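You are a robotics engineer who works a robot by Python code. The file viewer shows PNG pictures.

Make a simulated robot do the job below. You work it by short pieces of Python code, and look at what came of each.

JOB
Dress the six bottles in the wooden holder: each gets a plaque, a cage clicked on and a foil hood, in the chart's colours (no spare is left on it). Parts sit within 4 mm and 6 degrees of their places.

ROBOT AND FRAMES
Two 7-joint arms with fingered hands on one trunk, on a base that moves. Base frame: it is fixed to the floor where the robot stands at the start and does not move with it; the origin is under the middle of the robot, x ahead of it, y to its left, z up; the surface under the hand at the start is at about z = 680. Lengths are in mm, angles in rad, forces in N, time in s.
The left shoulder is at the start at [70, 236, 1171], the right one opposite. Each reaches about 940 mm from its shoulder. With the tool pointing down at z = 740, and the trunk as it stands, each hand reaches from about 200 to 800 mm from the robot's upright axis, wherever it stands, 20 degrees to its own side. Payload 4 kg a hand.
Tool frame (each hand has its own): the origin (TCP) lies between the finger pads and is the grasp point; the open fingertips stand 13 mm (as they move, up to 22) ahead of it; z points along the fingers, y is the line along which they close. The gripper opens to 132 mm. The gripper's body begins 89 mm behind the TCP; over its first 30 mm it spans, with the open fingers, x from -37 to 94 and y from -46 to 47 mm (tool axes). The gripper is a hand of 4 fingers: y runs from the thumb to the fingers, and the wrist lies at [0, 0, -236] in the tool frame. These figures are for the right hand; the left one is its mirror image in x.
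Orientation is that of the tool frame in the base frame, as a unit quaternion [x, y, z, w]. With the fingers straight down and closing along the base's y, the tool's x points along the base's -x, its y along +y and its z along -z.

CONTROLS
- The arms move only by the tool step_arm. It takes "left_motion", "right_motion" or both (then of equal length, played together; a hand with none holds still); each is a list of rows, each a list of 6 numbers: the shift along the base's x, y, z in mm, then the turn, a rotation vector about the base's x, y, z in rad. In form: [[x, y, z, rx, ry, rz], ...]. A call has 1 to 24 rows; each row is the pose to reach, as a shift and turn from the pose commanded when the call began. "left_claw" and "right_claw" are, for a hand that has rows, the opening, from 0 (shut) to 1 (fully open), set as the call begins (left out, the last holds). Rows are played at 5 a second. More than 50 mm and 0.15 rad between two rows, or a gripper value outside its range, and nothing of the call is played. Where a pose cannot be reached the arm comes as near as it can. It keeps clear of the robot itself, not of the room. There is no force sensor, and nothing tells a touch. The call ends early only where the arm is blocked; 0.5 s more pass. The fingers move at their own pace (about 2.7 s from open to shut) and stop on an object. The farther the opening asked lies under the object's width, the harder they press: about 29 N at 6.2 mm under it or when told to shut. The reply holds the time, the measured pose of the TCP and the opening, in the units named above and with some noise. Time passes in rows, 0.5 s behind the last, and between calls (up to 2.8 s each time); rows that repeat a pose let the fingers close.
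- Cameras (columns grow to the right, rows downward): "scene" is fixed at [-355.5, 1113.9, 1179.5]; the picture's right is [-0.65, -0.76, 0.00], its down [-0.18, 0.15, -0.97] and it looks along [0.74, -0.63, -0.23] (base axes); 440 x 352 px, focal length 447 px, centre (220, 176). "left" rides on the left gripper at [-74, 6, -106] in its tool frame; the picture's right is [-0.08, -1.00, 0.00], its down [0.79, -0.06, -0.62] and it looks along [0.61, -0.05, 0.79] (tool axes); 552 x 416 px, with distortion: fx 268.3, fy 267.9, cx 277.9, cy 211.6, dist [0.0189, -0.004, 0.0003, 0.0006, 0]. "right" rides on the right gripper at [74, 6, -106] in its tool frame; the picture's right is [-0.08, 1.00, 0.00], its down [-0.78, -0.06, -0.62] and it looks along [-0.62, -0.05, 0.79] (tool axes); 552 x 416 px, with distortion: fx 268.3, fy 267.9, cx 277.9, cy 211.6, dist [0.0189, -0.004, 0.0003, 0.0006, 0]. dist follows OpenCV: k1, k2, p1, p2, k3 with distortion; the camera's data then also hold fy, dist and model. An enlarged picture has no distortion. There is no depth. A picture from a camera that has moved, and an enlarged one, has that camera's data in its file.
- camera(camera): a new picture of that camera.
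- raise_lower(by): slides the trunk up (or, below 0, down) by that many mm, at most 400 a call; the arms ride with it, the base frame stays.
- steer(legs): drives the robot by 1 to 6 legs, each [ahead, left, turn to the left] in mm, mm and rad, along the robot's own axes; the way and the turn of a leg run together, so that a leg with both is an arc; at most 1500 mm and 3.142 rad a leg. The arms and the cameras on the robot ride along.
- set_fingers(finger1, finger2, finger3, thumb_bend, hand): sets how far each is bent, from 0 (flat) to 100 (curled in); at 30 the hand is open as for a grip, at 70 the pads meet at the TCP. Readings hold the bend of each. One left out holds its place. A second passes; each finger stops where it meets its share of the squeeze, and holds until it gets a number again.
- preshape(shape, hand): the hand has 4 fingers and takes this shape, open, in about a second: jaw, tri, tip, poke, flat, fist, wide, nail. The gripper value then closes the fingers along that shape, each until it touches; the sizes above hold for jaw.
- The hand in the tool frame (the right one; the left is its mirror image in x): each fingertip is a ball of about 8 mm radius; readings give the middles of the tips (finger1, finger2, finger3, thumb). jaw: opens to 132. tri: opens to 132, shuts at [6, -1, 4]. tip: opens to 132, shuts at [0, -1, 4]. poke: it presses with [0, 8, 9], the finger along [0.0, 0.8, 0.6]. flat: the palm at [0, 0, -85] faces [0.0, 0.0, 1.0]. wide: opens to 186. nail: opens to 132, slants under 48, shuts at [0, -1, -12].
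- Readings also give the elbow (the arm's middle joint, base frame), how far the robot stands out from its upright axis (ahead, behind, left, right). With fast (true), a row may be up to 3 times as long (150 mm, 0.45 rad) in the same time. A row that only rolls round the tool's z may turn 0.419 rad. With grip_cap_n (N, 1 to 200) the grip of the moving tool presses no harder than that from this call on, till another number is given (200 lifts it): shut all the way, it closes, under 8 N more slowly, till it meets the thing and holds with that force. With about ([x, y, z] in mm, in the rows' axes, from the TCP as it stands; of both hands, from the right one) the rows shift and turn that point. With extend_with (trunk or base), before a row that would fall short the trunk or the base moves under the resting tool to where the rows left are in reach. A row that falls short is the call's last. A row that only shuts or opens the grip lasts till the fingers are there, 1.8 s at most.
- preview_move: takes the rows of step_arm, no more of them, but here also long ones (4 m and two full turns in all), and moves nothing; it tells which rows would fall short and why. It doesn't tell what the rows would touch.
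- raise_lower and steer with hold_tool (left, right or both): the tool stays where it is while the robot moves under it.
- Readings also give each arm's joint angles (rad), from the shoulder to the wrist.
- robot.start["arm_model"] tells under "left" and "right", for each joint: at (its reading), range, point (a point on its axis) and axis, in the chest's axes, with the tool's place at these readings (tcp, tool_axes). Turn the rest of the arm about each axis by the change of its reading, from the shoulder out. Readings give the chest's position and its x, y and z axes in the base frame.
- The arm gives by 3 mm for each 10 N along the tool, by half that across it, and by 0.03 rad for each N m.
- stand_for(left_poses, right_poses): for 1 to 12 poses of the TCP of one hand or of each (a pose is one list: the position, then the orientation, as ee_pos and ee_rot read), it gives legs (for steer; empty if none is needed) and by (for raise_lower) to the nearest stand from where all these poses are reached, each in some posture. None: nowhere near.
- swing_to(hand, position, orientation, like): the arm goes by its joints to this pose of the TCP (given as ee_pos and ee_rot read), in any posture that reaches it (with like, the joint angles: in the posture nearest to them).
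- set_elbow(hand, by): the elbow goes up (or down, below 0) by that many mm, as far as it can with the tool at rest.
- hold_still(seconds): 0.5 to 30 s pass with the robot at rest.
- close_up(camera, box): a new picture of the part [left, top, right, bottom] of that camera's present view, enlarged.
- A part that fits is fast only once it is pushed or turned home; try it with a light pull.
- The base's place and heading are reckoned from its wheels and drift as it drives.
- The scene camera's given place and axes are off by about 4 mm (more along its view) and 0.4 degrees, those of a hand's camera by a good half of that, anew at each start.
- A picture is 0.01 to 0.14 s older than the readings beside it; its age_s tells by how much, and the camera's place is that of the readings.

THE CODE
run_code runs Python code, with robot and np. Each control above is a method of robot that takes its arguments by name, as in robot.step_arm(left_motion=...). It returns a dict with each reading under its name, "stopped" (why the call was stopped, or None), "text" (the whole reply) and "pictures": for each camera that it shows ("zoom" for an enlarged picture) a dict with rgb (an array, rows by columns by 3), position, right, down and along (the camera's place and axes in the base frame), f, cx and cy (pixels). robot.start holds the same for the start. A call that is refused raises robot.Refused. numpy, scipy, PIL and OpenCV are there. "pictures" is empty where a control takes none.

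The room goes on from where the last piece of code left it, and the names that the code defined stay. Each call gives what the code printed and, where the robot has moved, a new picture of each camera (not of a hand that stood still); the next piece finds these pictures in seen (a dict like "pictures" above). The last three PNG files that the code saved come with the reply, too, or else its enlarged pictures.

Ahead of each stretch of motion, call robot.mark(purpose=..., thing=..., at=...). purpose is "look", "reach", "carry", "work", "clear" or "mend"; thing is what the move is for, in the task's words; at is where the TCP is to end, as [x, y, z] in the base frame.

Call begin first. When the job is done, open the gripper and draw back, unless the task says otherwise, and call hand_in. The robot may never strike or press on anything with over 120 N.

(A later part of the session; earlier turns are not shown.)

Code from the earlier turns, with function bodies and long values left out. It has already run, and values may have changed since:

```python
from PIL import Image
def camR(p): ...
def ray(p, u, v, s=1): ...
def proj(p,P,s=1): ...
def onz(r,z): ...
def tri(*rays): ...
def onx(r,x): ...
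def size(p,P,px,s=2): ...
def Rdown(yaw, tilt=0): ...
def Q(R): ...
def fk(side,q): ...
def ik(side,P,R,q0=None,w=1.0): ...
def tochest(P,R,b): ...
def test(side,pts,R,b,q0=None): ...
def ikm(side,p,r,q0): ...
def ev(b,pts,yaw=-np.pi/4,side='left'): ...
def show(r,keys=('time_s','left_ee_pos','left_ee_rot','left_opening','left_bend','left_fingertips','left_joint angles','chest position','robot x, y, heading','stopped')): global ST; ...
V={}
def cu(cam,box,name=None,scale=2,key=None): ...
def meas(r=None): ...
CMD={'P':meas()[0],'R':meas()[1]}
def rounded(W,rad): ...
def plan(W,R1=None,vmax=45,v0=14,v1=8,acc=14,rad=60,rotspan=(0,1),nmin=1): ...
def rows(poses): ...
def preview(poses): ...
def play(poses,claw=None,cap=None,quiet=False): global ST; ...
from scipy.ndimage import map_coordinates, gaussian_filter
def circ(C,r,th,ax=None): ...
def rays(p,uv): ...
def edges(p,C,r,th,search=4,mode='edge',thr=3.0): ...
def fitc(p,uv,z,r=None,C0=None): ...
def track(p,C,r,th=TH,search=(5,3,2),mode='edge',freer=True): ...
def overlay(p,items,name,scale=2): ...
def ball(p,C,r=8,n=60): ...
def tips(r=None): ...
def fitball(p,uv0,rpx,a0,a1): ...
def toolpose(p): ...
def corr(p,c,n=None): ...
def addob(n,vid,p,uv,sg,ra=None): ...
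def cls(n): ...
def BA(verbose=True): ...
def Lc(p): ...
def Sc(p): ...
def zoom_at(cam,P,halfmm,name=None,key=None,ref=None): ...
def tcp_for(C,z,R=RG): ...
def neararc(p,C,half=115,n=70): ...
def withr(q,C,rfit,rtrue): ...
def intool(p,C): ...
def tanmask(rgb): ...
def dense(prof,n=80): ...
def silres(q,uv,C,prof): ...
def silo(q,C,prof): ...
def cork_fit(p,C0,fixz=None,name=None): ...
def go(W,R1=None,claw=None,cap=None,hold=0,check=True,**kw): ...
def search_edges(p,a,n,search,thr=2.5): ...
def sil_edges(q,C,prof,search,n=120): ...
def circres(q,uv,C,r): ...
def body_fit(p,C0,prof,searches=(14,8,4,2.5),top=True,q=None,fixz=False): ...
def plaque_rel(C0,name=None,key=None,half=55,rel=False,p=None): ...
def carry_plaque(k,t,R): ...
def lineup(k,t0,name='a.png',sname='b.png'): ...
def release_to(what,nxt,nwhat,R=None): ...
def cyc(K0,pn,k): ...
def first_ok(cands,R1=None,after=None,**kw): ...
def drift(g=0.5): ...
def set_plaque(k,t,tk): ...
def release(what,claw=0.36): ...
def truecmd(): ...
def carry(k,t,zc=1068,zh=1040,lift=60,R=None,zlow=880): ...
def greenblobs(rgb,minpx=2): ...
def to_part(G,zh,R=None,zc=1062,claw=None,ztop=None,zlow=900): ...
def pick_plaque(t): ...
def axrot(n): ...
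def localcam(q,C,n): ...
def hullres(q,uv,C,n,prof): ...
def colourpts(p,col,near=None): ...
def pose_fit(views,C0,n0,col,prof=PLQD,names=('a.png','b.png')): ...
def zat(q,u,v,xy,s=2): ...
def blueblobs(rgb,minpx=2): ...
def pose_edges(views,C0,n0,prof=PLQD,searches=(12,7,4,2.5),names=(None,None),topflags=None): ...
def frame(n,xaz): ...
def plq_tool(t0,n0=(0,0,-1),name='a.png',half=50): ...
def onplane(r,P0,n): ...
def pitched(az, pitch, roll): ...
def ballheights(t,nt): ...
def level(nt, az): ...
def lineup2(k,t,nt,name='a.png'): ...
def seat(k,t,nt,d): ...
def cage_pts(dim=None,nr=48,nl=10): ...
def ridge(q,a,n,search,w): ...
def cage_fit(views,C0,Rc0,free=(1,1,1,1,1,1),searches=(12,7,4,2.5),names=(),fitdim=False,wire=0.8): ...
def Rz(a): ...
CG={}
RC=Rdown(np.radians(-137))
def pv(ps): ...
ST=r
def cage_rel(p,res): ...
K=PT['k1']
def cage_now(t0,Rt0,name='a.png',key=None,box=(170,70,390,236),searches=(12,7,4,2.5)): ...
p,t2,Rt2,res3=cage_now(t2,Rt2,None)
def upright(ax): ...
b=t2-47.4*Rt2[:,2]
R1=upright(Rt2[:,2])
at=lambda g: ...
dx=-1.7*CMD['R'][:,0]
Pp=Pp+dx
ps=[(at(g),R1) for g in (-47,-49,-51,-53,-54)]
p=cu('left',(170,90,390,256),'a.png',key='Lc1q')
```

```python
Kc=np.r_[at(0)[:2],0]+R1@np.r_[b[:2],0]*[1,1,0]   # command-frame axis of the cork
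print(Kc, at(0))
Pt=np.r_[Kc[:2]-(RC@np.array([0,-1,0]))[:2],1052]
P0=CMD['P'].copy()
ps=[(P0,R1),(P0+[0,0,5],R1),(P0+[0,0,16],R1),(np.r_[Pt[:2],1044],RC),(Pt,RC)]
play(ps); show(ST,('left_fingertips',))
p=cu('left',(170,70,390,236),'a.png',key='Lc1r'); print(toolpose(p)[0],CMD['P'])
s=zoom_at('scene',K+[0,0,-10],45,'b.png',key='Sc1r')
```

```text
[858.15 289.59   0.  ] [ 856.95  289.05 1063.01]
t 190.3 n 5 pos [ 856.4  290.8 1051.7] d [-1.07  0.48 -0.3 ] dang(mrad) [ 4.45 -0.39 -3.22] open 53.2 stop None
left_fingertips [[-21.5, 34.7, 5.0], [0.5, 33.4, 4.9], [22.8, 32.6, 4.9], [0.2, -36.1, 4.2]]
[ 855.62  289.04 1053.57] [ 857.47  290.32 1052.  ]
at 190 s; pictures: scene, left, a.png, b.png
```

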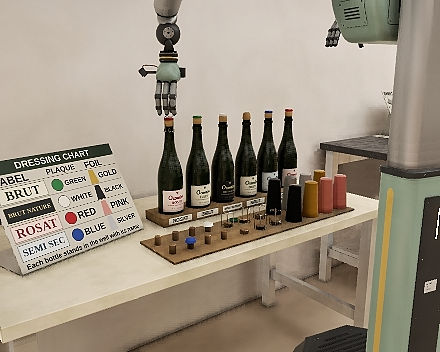

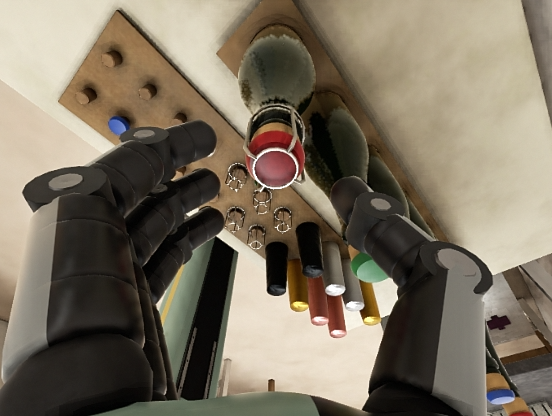

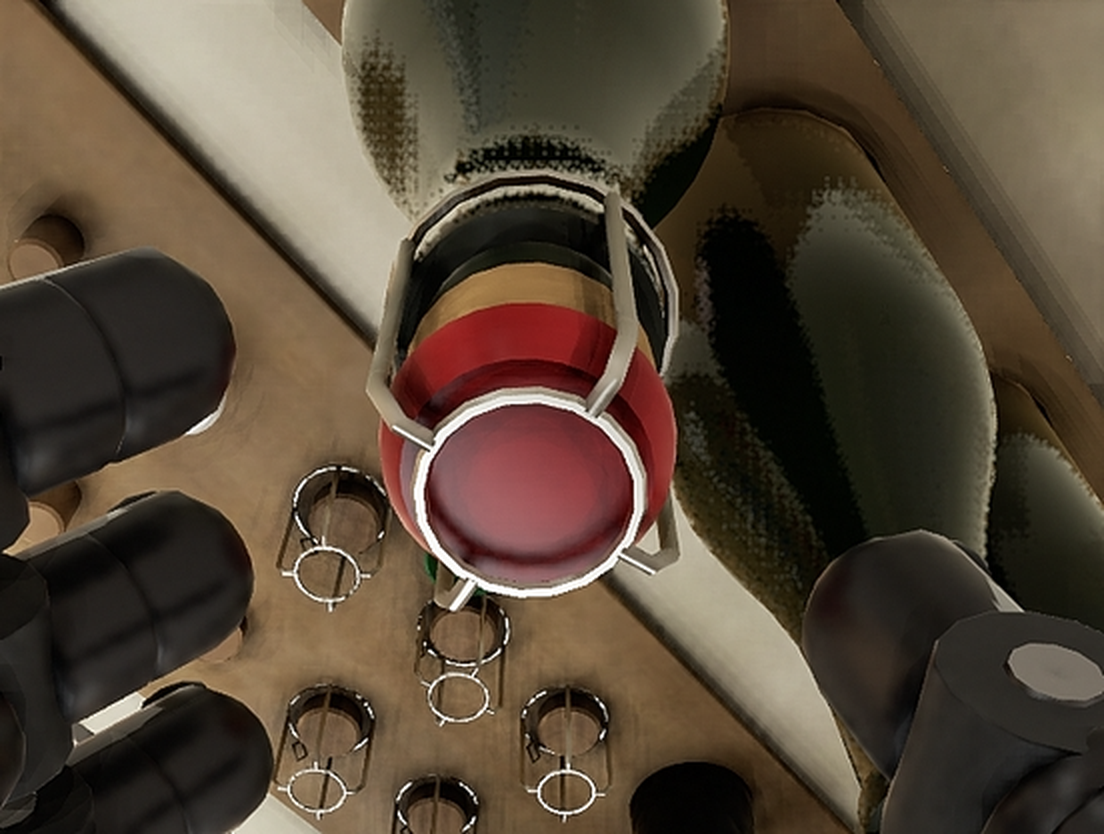

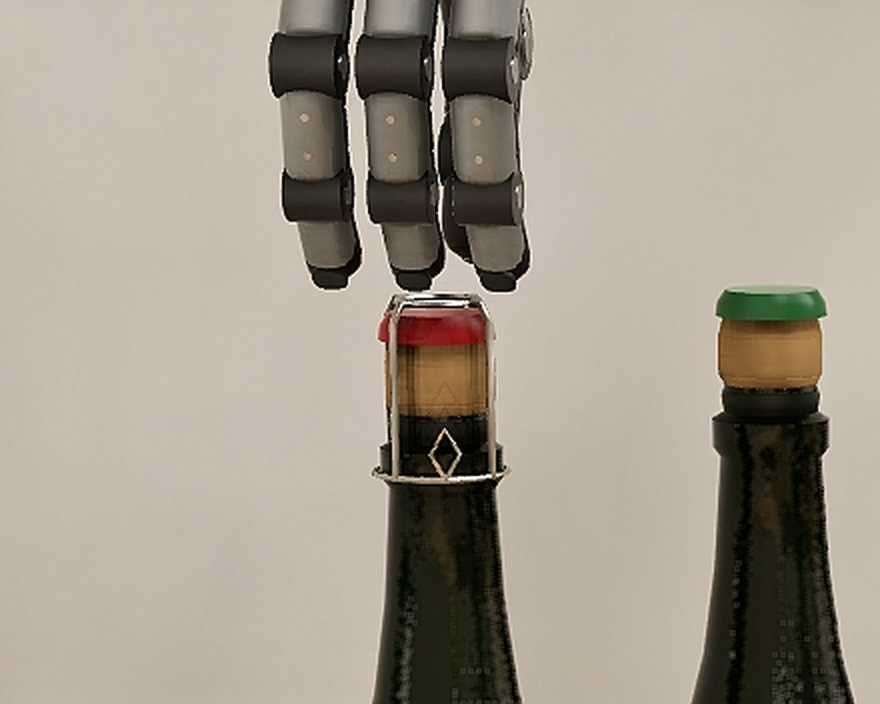

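```python
p=V['Lc1r']; best=None
for az in (-47-30,-47+30,-47+20,-47-20):
    r_=cage_fit([Lc(p)],np.array([857,290,1031.]),Rz(np.radians(az)))
    if best is None or r_[4]>best[4]: best=r_
res=best; tt,Rtt=cage_rel(p,res); print(res[0],res[3:],tt,Rtt[:,2],np.degrees(np.arctan2(res[1][1,0],res[1][0,0])))
robot.mark(purpose='work',thing='click the cage onto the left ROSAT bottle',at=[857.5,290,1036])
P0=CMD['P'].copy(); xy=(P0+RC@(tt-[0,-1,0]))[:2]; ztop=P0[2]-tt[2]; print(xy,ztop)
assert np.linalg.norm(xy-P0[:2])<3
play([(np.r_[xy,P0[2]],RC)]*4,claw=0,cap=12); show(ST,('left_fingertips',))
s=zoom_at('scene',K+[0,0,-10],45,'b.png'); p=cu('left',(170,90,390,256),'a.png')
```

```text
[ 857.08  290.69 1032.23] (0.11869758878174251, 87) [-2.13  0.16 21.35] [-0.01  0.   -1.  ] -18.21901292922151
[858.24 292.62] 1030.651855834492
t 191.5 n 4 pos [ 855.8  292.6 1050.5] d [-2.44 -0.02 -1.5 ] dang(mrad) [ 4.45 -0.39 -3.22] open 27.4 stop None
left_fingertips [[-22.7, 21.1, 5.4], [-0.3, 21.2, 5.1], [23.0, 20.4, 4.7], [0.3, -24.2, 3.7]]
at 192 s; pictures: scene, left, b.png, a.png
```

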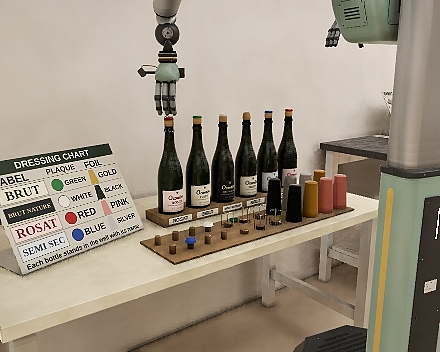

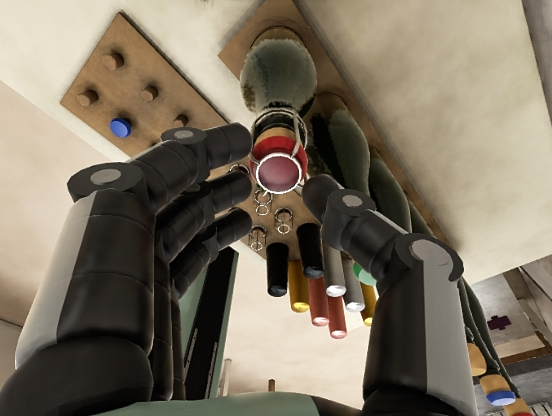

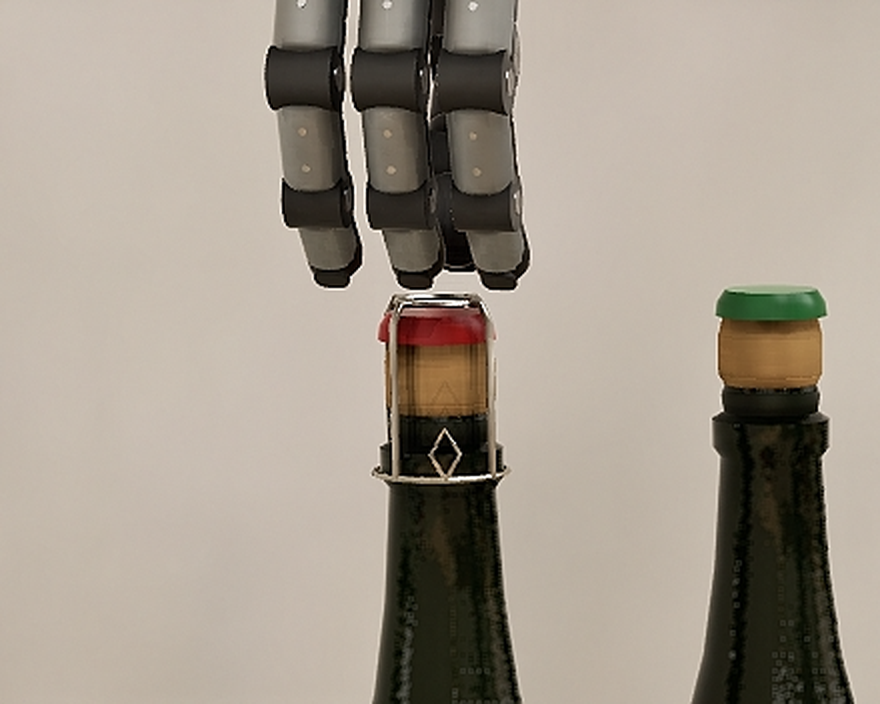

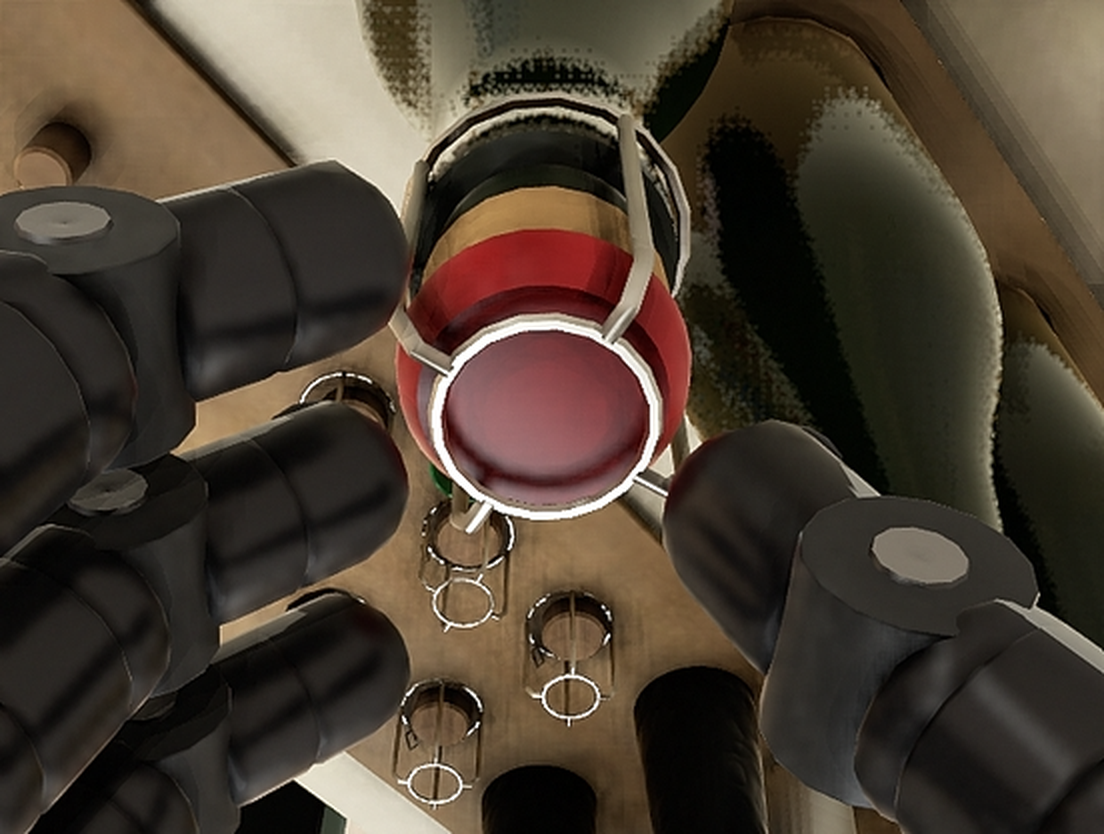

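```python
zs=[1052,1052,1050,1047,1044,1041,1038,1036,1035]
play([(np.r_[xy,z],RC) for z in zs],claw=4/132,cap=200); show(ST,('left_fingertips',))
s=zoom_at('scene',K+[0,0,-10],45,'b.png',key='Sc1s'); p=cu('left',(170,90,390,256),'a.png'); print(toolpose(p)[0])
```

```text
t 194.7 n 9 pos [ 857.9  292.2 1044.3] d [-0.34 -0.42  9.3 ] dang(mrad) [-2.26 -5.19  1.23] open 4.9 stop None
left_fingertips [[-23.1, 10.0, 5.0], [0.0, 11.2, 5.1], [23.0, 10.0, 4.7], [-0.4, -10.5, 2.8]]
[ 857.96  290.6  1046.21]
at 195 s; pictures: scene, left, b.png, a.png
```

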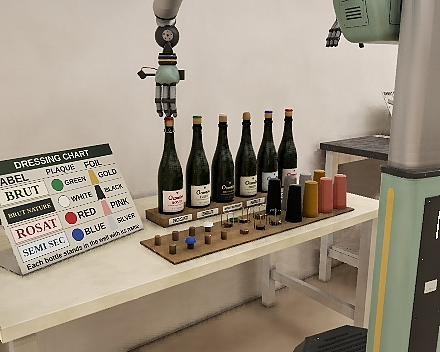

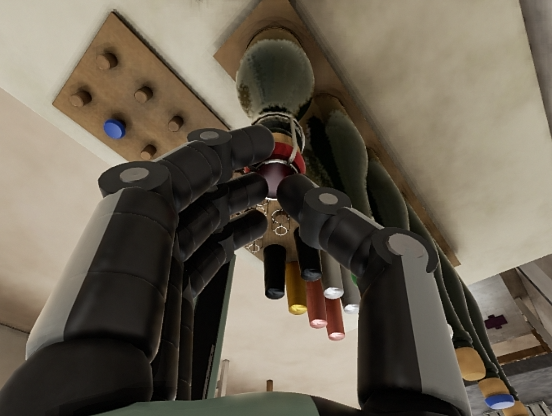

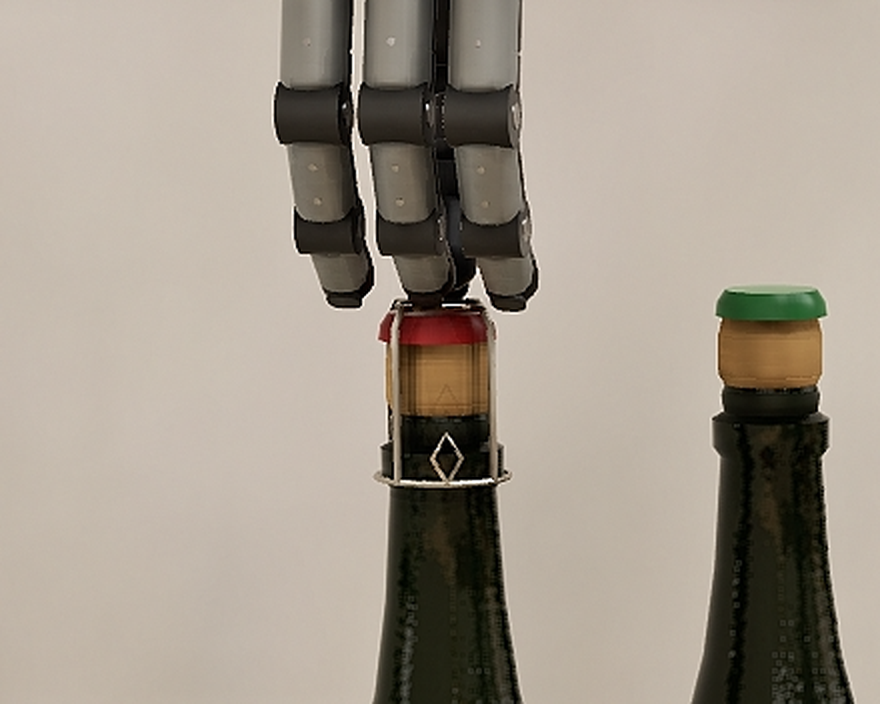

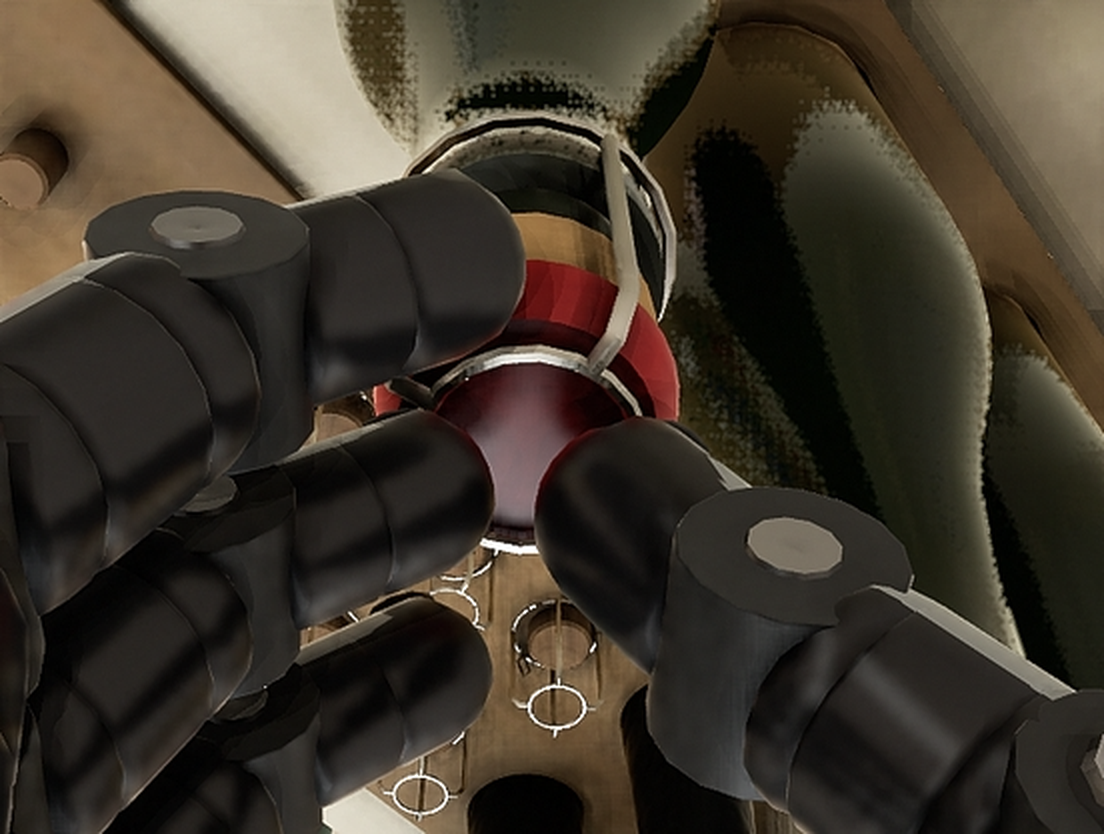

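```python
play([(np.r_[xy,z],RC) for z in [1042,1048,1052,1052]],claw=52/132,cap=200); show(ST,('left_fingertips',))
s=zoom_at('scene',K+[0,0,-10],45,'b.png',key='Sc1t'); p=cu('left',(170,90,390,256),'a.png',key='Lc1t'); print(toolpose(p)[0])
A=[V[k]['rgb'][135:260,175:270] for k in ('Sc1r','Sc1s','Sc1t')]
Image.fromarray(np.concatenate(A,1)).resize((285*4,125*4),Image.LANCZOS).save('c.png')
```

```text
t 196.0 n 4 pos [ 857.3  292.6 1052.2] d [-0.94 -0.02  0.2 ] dang(mrad) [-3.33  2.99  1.23] open 50.6 stop None
left_fingertips [[-23.5, 32.4, 4.9], [0.0, 34.1, 5.8], [22.6, 34.8, 5.3], [-0.1, -35.1, 3.9]]
[ 856.08  292.18 1051.83]
at 196 s; pictures: scene, left, b.png, a.png, c.png
```

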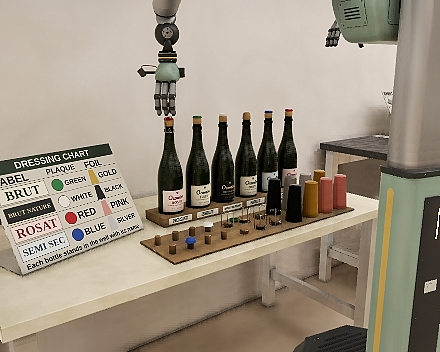

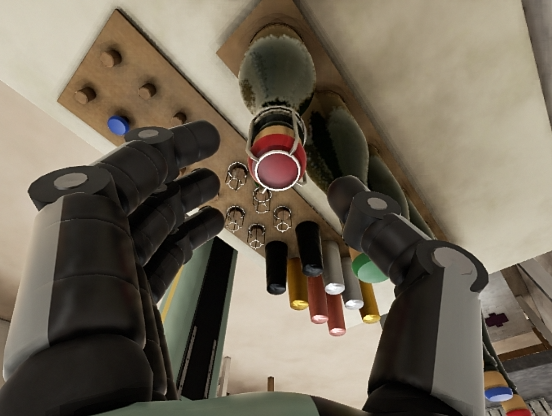

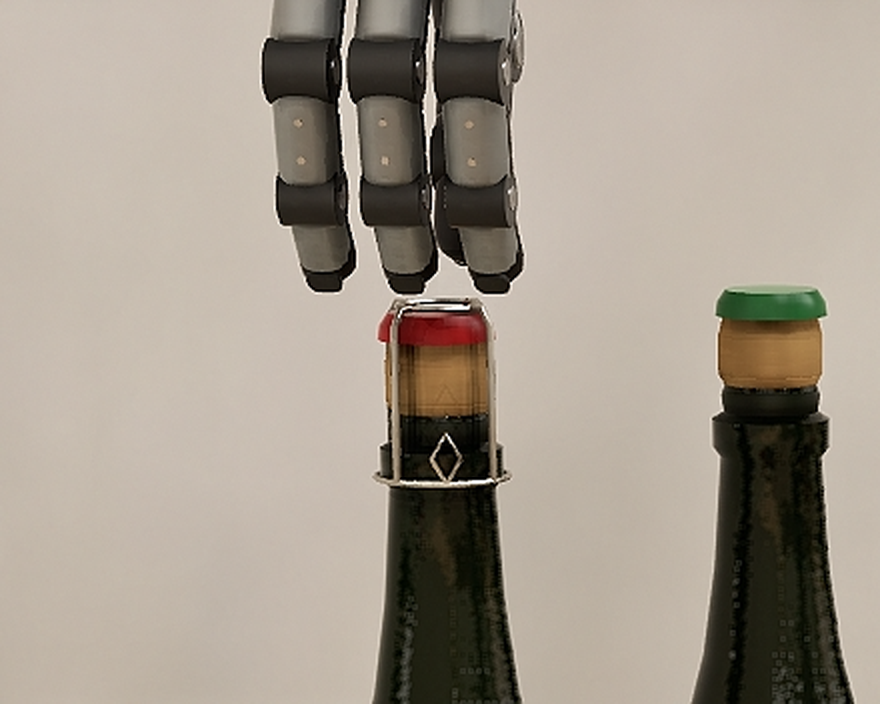

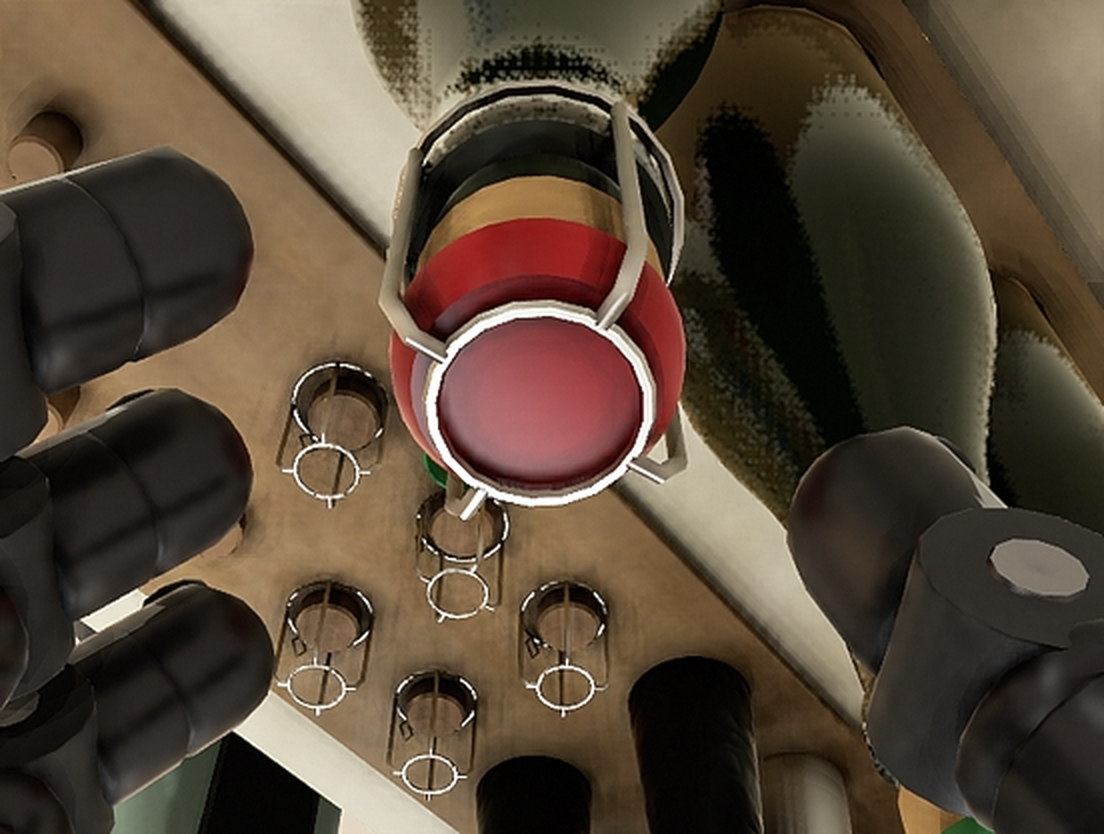

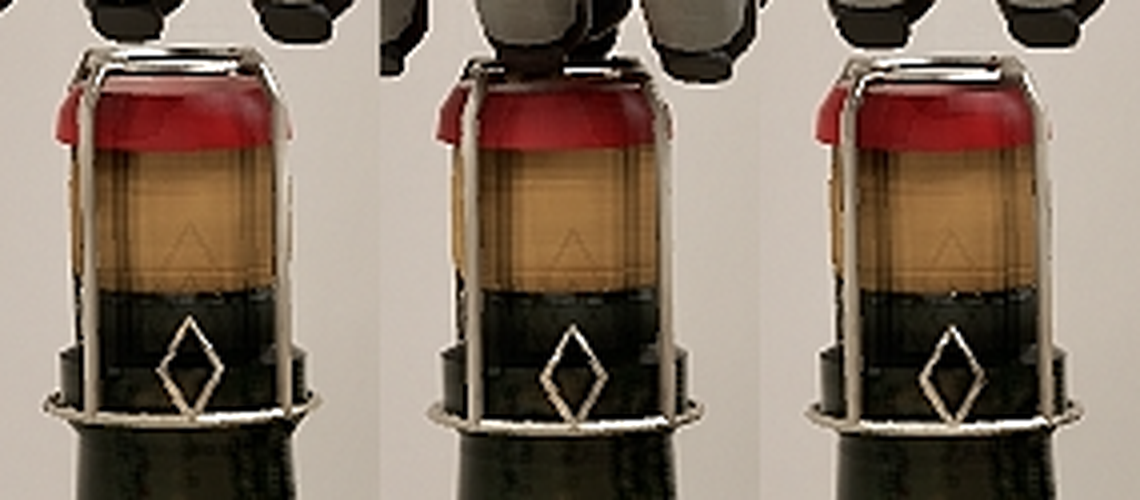

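```python
p=V['Lc1t']; res=cage_fit([Lc(p)],np.array([857,290,1030.]),Rz(np.radians(-18)))
tt,Rtt=cage_rel(p,res); az=np.degrees(np.arctan2(res[1][1,0],res[1][0,0])); print(res[0],res[3:],tt,az)
Rp=Rdown(np.radians(az-90)); Ct=CMD['P']+CMD['R']@tt; Pg=Ct-Rp@np.array([0,-1,-13]); print(Pg)
robot.mark(purpose='work',thing='light pull on the cage of the left ROSAT bottle',at=[float(x) for x in Pg+[0,0,4]])
go([Pg],Rp,v0=6,v1=5,acc=5,vmax=12,rotspan=(0,0.8))
play([(Pg,Rp)]*3,claw=31/132,cap=7); show(ST,('left_fingertips',))
s=zoom_at('scene',K+[0,0,-10],45,None,key='Sa'); p=cu('left',(170,90,390,256),'a.png'); print(toolpose(p)[0])
play([(Pg+[0,0,z],Rp) for z in (2,4)]); show(ST,('left_fingertips',))
s=zoom_at('scene',K+[0,0,-10],45,None,key='Sb'); p=cu('left',(170,90,390,256),'b.png'); print(toolpose(p)[0])
A=[V[k]['rgb'][135:260,175:270] for k in ('Sc1t','Sa','Sb')]
Image.fromarray(np.concatenate(A,1)).resize((285*4,125*4),Image.LANCZOS).save('c.png')
```

```text
[ 856.99  291.37 1029.21] (0.11572600789114867, 82) [-0.21 -1.2  22.62] -7.835351555423634
[ 858.22  292.03 1016.38]
t 197.7 n 6 pos [ 858.2  291.6 1015.8] d [-0.02 -0.43 -0.58] dang(mrad) [-4.33 -1.12  2.3 ] open 50.9 stop None
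t 199.1 n 3 pos [ 859.9  292.  1015.9] d [ 1.68 -0.03 -0.48] dang(mrad) [-4.33 -1.12 -0.52] open 31.1 stop None
left_fingertips [[-22.9, 22.7, 5.3], [-0.3, 24.0, 6.3], [23.6, 24.2, 4.9], [-0.1, -25.5, 4.0]]
[ 857.89  290.84 1016.02]
t 199.8 n 2 pos [ 858.9  293.  1020.5] d [0.68 0.97 0.12] dang(mrad) [-5.84 -2.44 -0.52] open 31.0 stop None
left_fingertips [[-22.9, 22.7, 5.3], [-1.0, 22.9, 5.1], [23.6, 24.2, 4.9], [-0.1, -25.5, 4.0]]
[ 857.02  291.   1020.35]
at 200 s; pictures: scene, left, a.png, b.png, c.png
```

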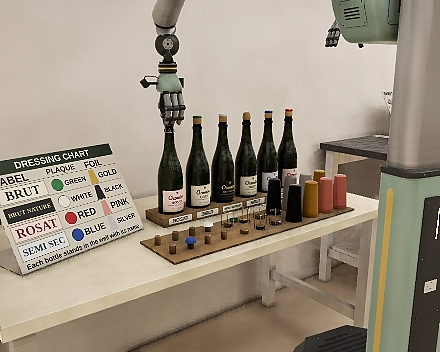

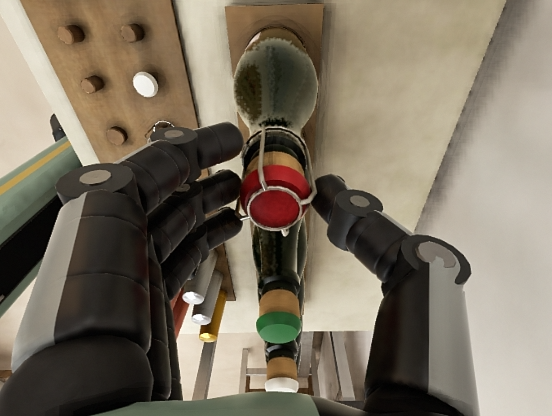

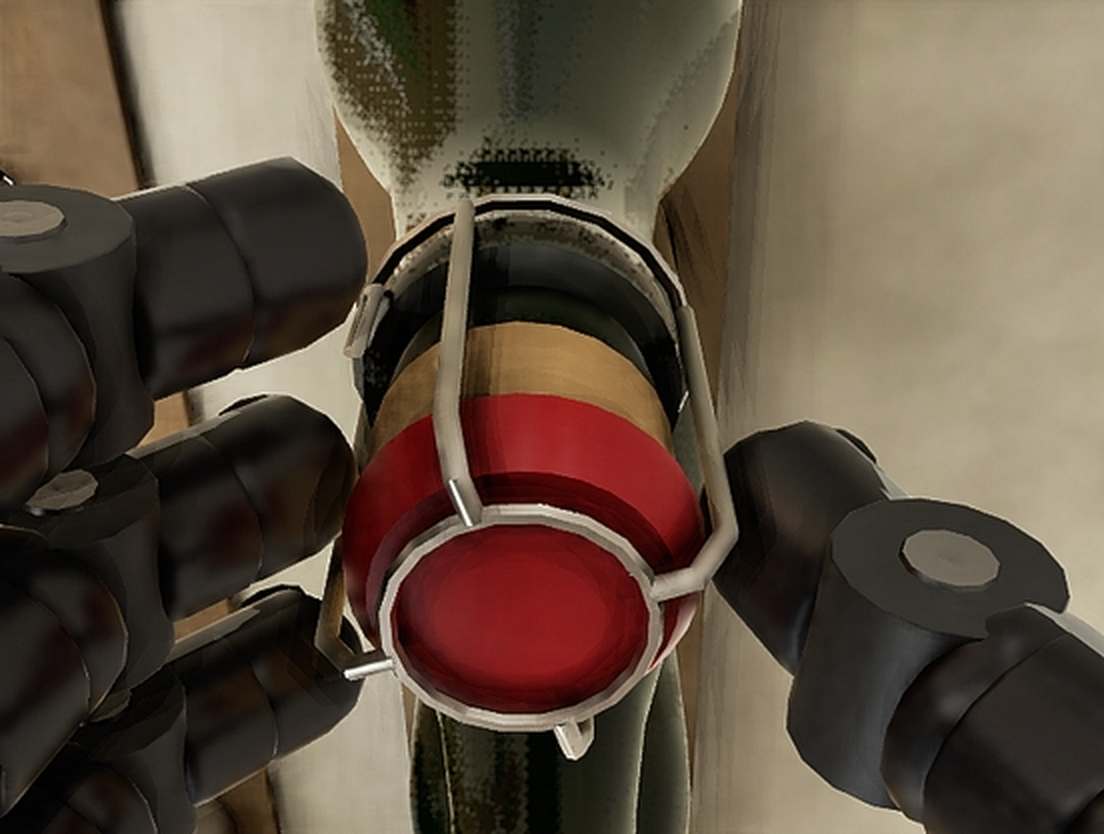

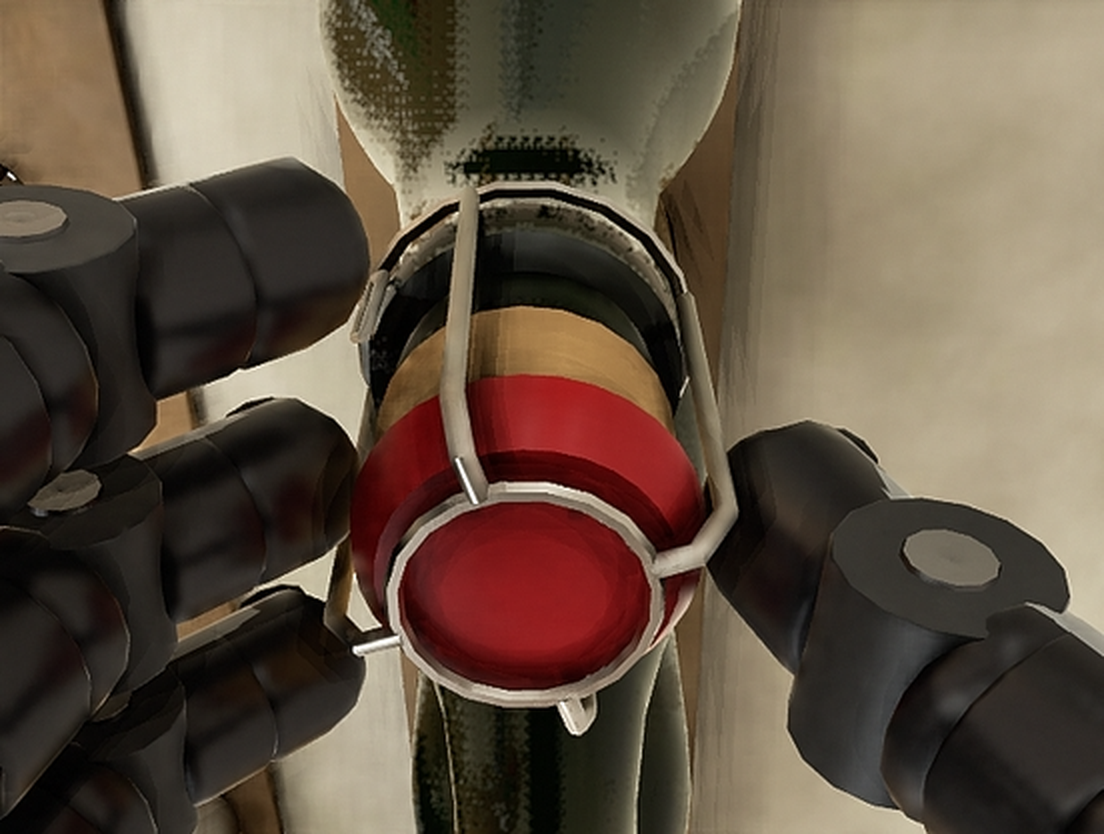

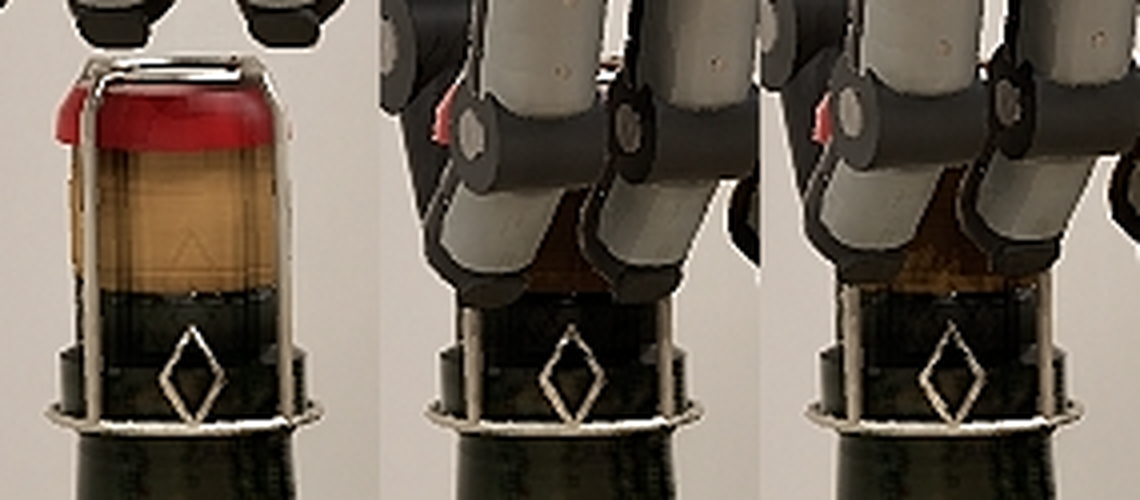

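```python
p=cu('left',(170,90,390,256),None); q=Lc(p)
A=onz(ray(q,680/2,561/2),1030); B=onz(ray(q,375/2,645/2),1030); Cn=onz(ray(q,467/2,478/2),1030); Cf=onz(ray(q,572/2,718/2),1030)
print(A,B,np.degrees(np.arctan2(*(A-B)[[1,0]])),np.degrees(np.arctan2(*(Cn-Cf)[[1,0]]))-90)
def leg_az(p,C):
    """direction of the legs, from the four short spokes beside the top ring"""
    q=Lc(p); im=gaussian_filter(p['rgb'].astype(float),(.7,.7,0)); best=[]
    azs=np.arange(-90,0,0.5)
    for a in azs:
        sc=0
        for k in range(4):
            th=np.radians(a+90*k); e=np.array([np.cos(th),np.sin(th),0]); n=np.array([-e[1],e[0],0]); P=C+np.outer(np.linspace(13,15.3,5),e)
            val=lambda X:np.stack([map_coordinates(im[...,c],(proj(q,X)-.5)[:,::-1].T,order=1) for c in range(3)],1)
            c,l,r_=val(P).min(1),val(P+1.8*n).min(1),val(P-1.8*n).min(1)
            sc+=np.clip(c-np.maximum(l,r_),-20,60).mean()
        best.append(sc)
    best=gaussian_filter(np.array(best),2,mode='wrap'); return azs[np.argmax(best)],best.max()
for pp in (p,V['Lc1t'],V['Lc1r']):
    res=cage_fit([Lc(pp)],np.array([857,290.5,1030.]),Rz(np.radians(-25)),searches=(10,6,4,2.5)); print(res[0],res[3:],np.degrees(np.arctan2(res[1][1,0],res[1][0,0])),leg_az(pp,res[0]))
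```

```text
[ 870.34  293.76 1030.  ] [ 843.03  286.08 1030.  ] 15.695624660799552 15.072351545581014
[ 856.83  290.14 1029.88] (0.1180037922214377, 86) -29.72739970415859 (np.float64(-74.0), np.float64(190.13604390265888))
[ 857.1   291.54 1029.57] (0.09916729350369688, 80) -15.688778771154864 (np.float64(-73.5), np.float64(143.29337849157304))
[ 855.6   288.82 1026.95] (0.14519081193807806, 68) -19.78498950504918 (np.float64(-74.0), np.float64(119.22463778442341))
at 200 s; pictures: 571_zoom.png
```

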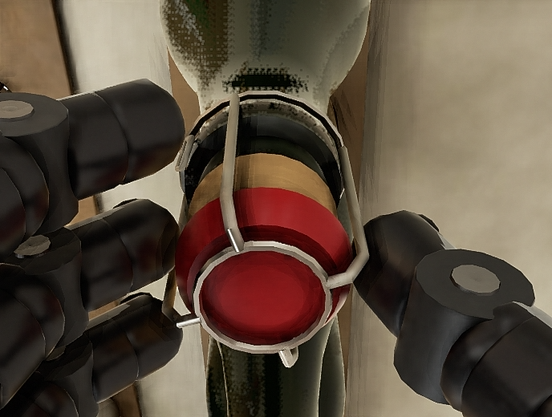

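```python
Rp=Rdown(np.radians(-74)); Pg2=Ct-Rp@np.array([0,-1,-13])
play([(Pg+[0,0,4],CMD['R'])]+plan([Pg2],Rp,v0=2,v1=2),claw=43/132,cap=200)
play([(Pg2,Rp)]*3,claw=30/132,cap=7); show(ST,('left_fingertips',))
s=zoom_at('scene',K+[0,0,-10],45,None,key='Sa'); p=cu('left',(170,90,390,256),'a.png'); print(toolpose(p)[0])
play([(Pg2+[0,0,z],Rp) for z in (2.5,5)]); show(ST,('left_fingertips',))
s=zoom_at('scene',K+[0,0,-10],45,None,key='Sb'); p=cu('left',(170,90,390,256),'b.png'); print(toolpose(p)[0])
A=[V[k]['rgb'][135:260,175:270] for k in ('Sc1t','Sa','Sb')]
Image.fromarray(np.concatenate(A,1)).resize((285*4,125*4),Image.LANCZOS).save('c.png')
```

```text
t 201.5 n 4 pos [ 857.6  292.2 1015.6] d [-0.65  0.59 -0.78] dang(mrad) [-1.99  4.01  1.74] open 41.9 stop None
t 202.8 n 3 pos [ 857.9  292.3 1015.4] d [-0.35  0.69 -0.98] dang(mrad) [-0.79  5.6  -2.66] open 32.7 stop None
left_fingertips [[-23.4, 22.4, 5.0], [0.4, 26.6, 5.2], [22.2, 21.9, 4.2], [0.5, -25.3, 3.6]]
[ 856.68  290.87 1016.92]
t 203.5 n 2 pos [ 858.7  291.3 1018.8] d [ 0.45 -0.31 -2.58] dang(mrad) [-0.79  5.6  -2.66] open 32.4 stop None
left_fingertips [[-23.4, 22.4, 5.0], [0.5, 28.2, 5.7], [22.2, 21.9, 4.2], [0.5, -25.3, 3.6]]
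[ 857.06  290.89 1019.44]
at 204 s; pictures: scene, left, a.png, b.png, c.png
```

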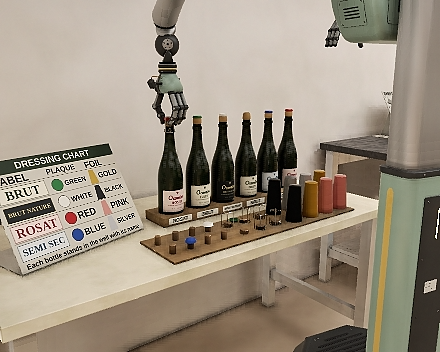

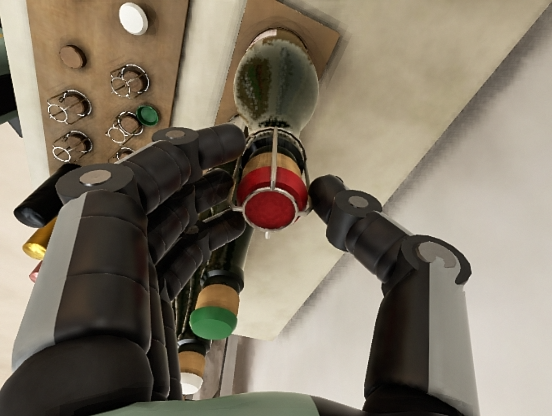

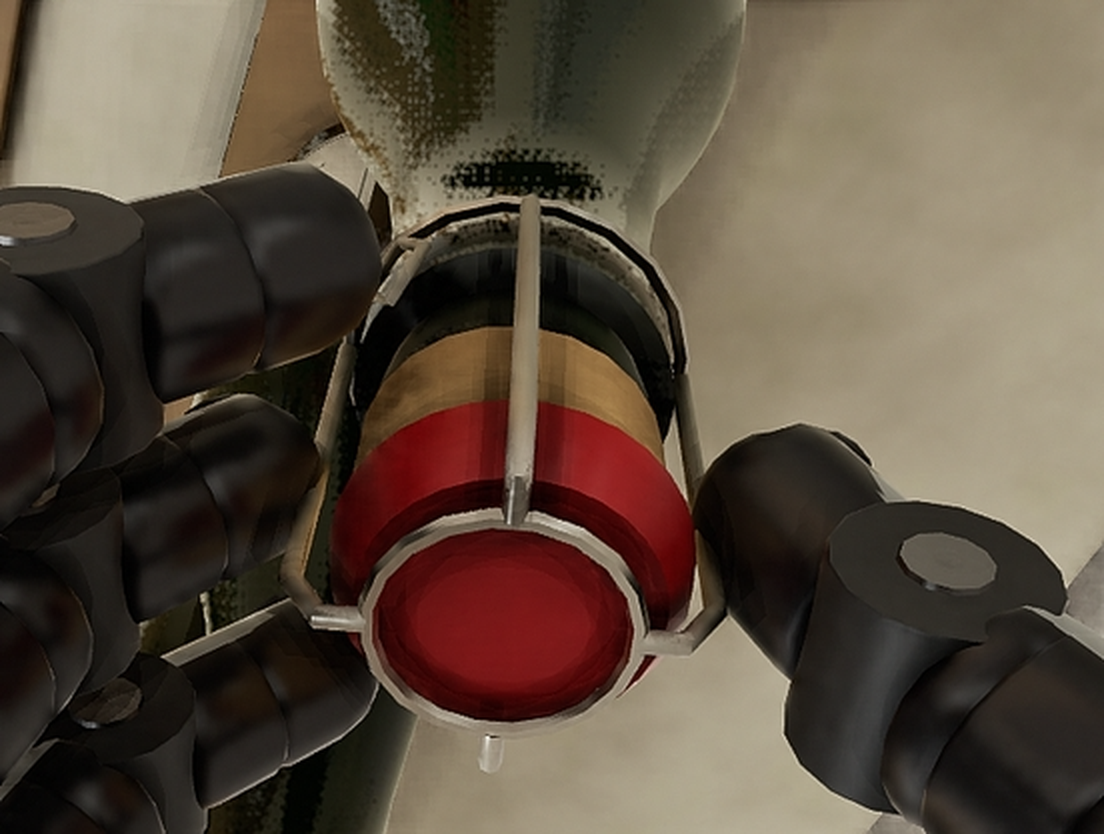

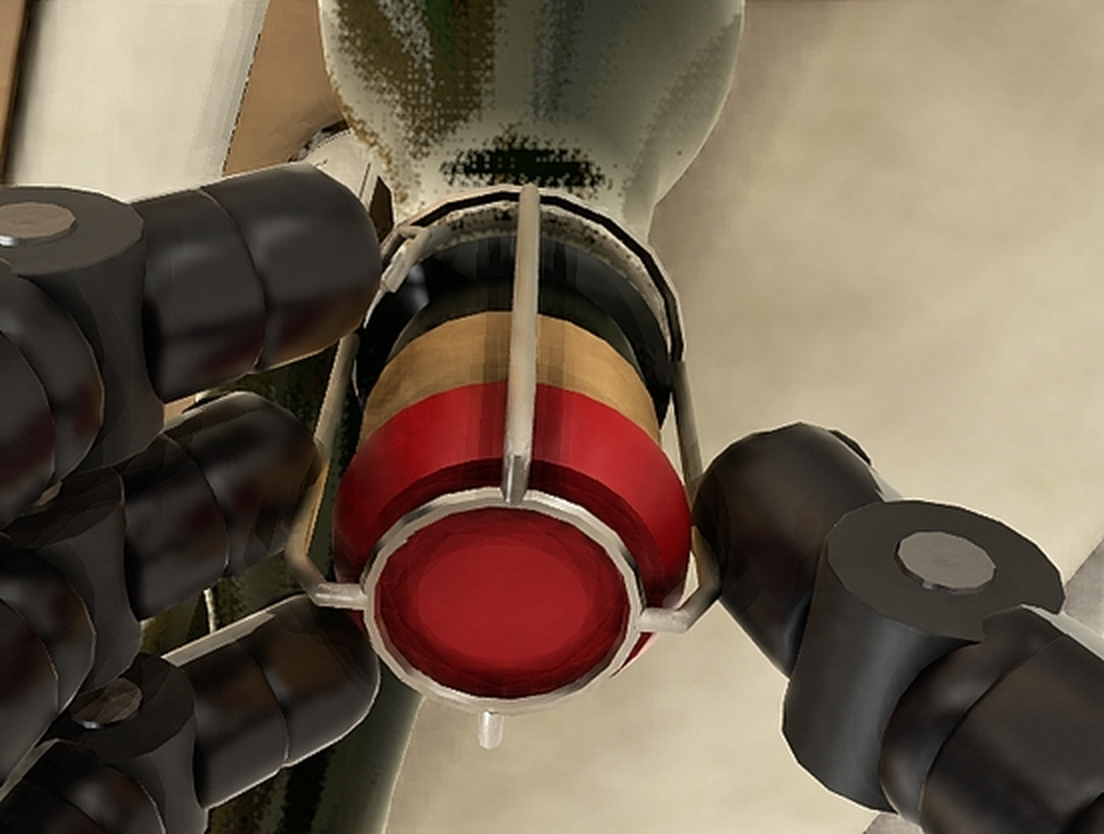

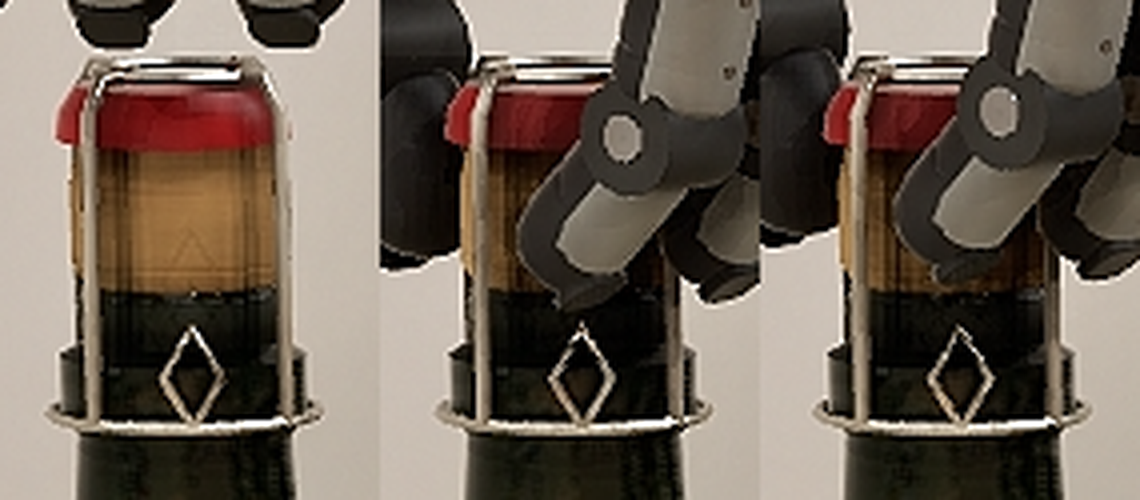

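```python
def cage_hover(name,Rg=None,dz=27,first=()):
    C,az=CG[name]; Rg=Rdown(np.radians(az-90)) if Rg is None else Rg
    P0=CMD['P'].copy(); g=(C-Rg@np.array([0,-1,0]))[:2]+[1.0,-0.5]; c=[]; zc=1066
    for f,f2,dx in [(0.12,0.5,108),(0.05,0.35,108),(0.2,0.65,108),(0.0,0.2,108)]:
        W=[[P0[0],P0[1],zc+4],[P0[0]-dx,P0[1]+(g[1]-P0[1])*f,zc-5],[(P0[0]-dx+g[0])/2+5,P0[1]+(g[1]-P0[1])*f2,930],[*g,850],[*g,C[2]+dz]]
        c.append((W,[18,70,120,45]))
    ps=first_ok(c,Rg,v0=9,v1=6,vmax=44,rotspan=(0.2,0.8))
    r=play(list(first)+ps,claw=52/132,cap=200); print(r['left_joint angles'],r['chest position'])
    return cage_look(name)
def cage_look(name):
    C,az=CG[name]
    p=zoom_at('left',C-[0,0,22],48,None,'L'+name)
    res=cage_fit([Lc(p)],C,Rz(np.radians(az)),free=(1,1,0,0,0,1),names=['a.png'])
    t,Rt=cage_rel(p,res); print(res[0],res[3:],'az %.1f'%np.degrees(np.arctan2(res[1][1,0],res[1][0,0])),leg_az(p,res[0]),'tool',t,'legs in tool %.1f'%np.degrees(np.arctan2(Rt[1,0],Rt[0,0])))
    return p,t,Rt,res
robot.mark(purpose='clear',thing='cage on the left ROSAT bottle',at=[858,291,1070])
play([(CMD['P']-[0,0,1],CMD['R'])],claw=52/132,cap=200)
C=CG['cF2'][0]
robot.mark(purpose='reach',thing='cage for the left BRUT bottle',at=[float(C[0]),float(C[1]),723])
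p,t,Rt,res=cage_hover('cF2')
```

```text
t 204.9 n 1 pos [ 859.   291.9 1020.7] d [0.75 0.29 0.32] dang(mrad) [-0.79  5.6  -2.66] open 52.7 stop None
t 209.3 n 16 pos [584.5 131.1 761.7] d [-1.82 -2.63 -0.8 ] dang(mrad) [ 3.72  1.46 -2.44] open 52.6 stop None
[0.785, 0.962, -2.03, 1.836, -0.496, -0.66, -1.557] [292.3, -92.3, 1442.8]
[586.02 132.04 735.5 ] (0.16615747028939898, 94) az -47.6 (np.float64(-46.5), np.float64(147.72070374818628)) tool [-2.63 -0.79 27.46] legs in tool -89.9
at 209 s; pictures: scene, left, a.png
```

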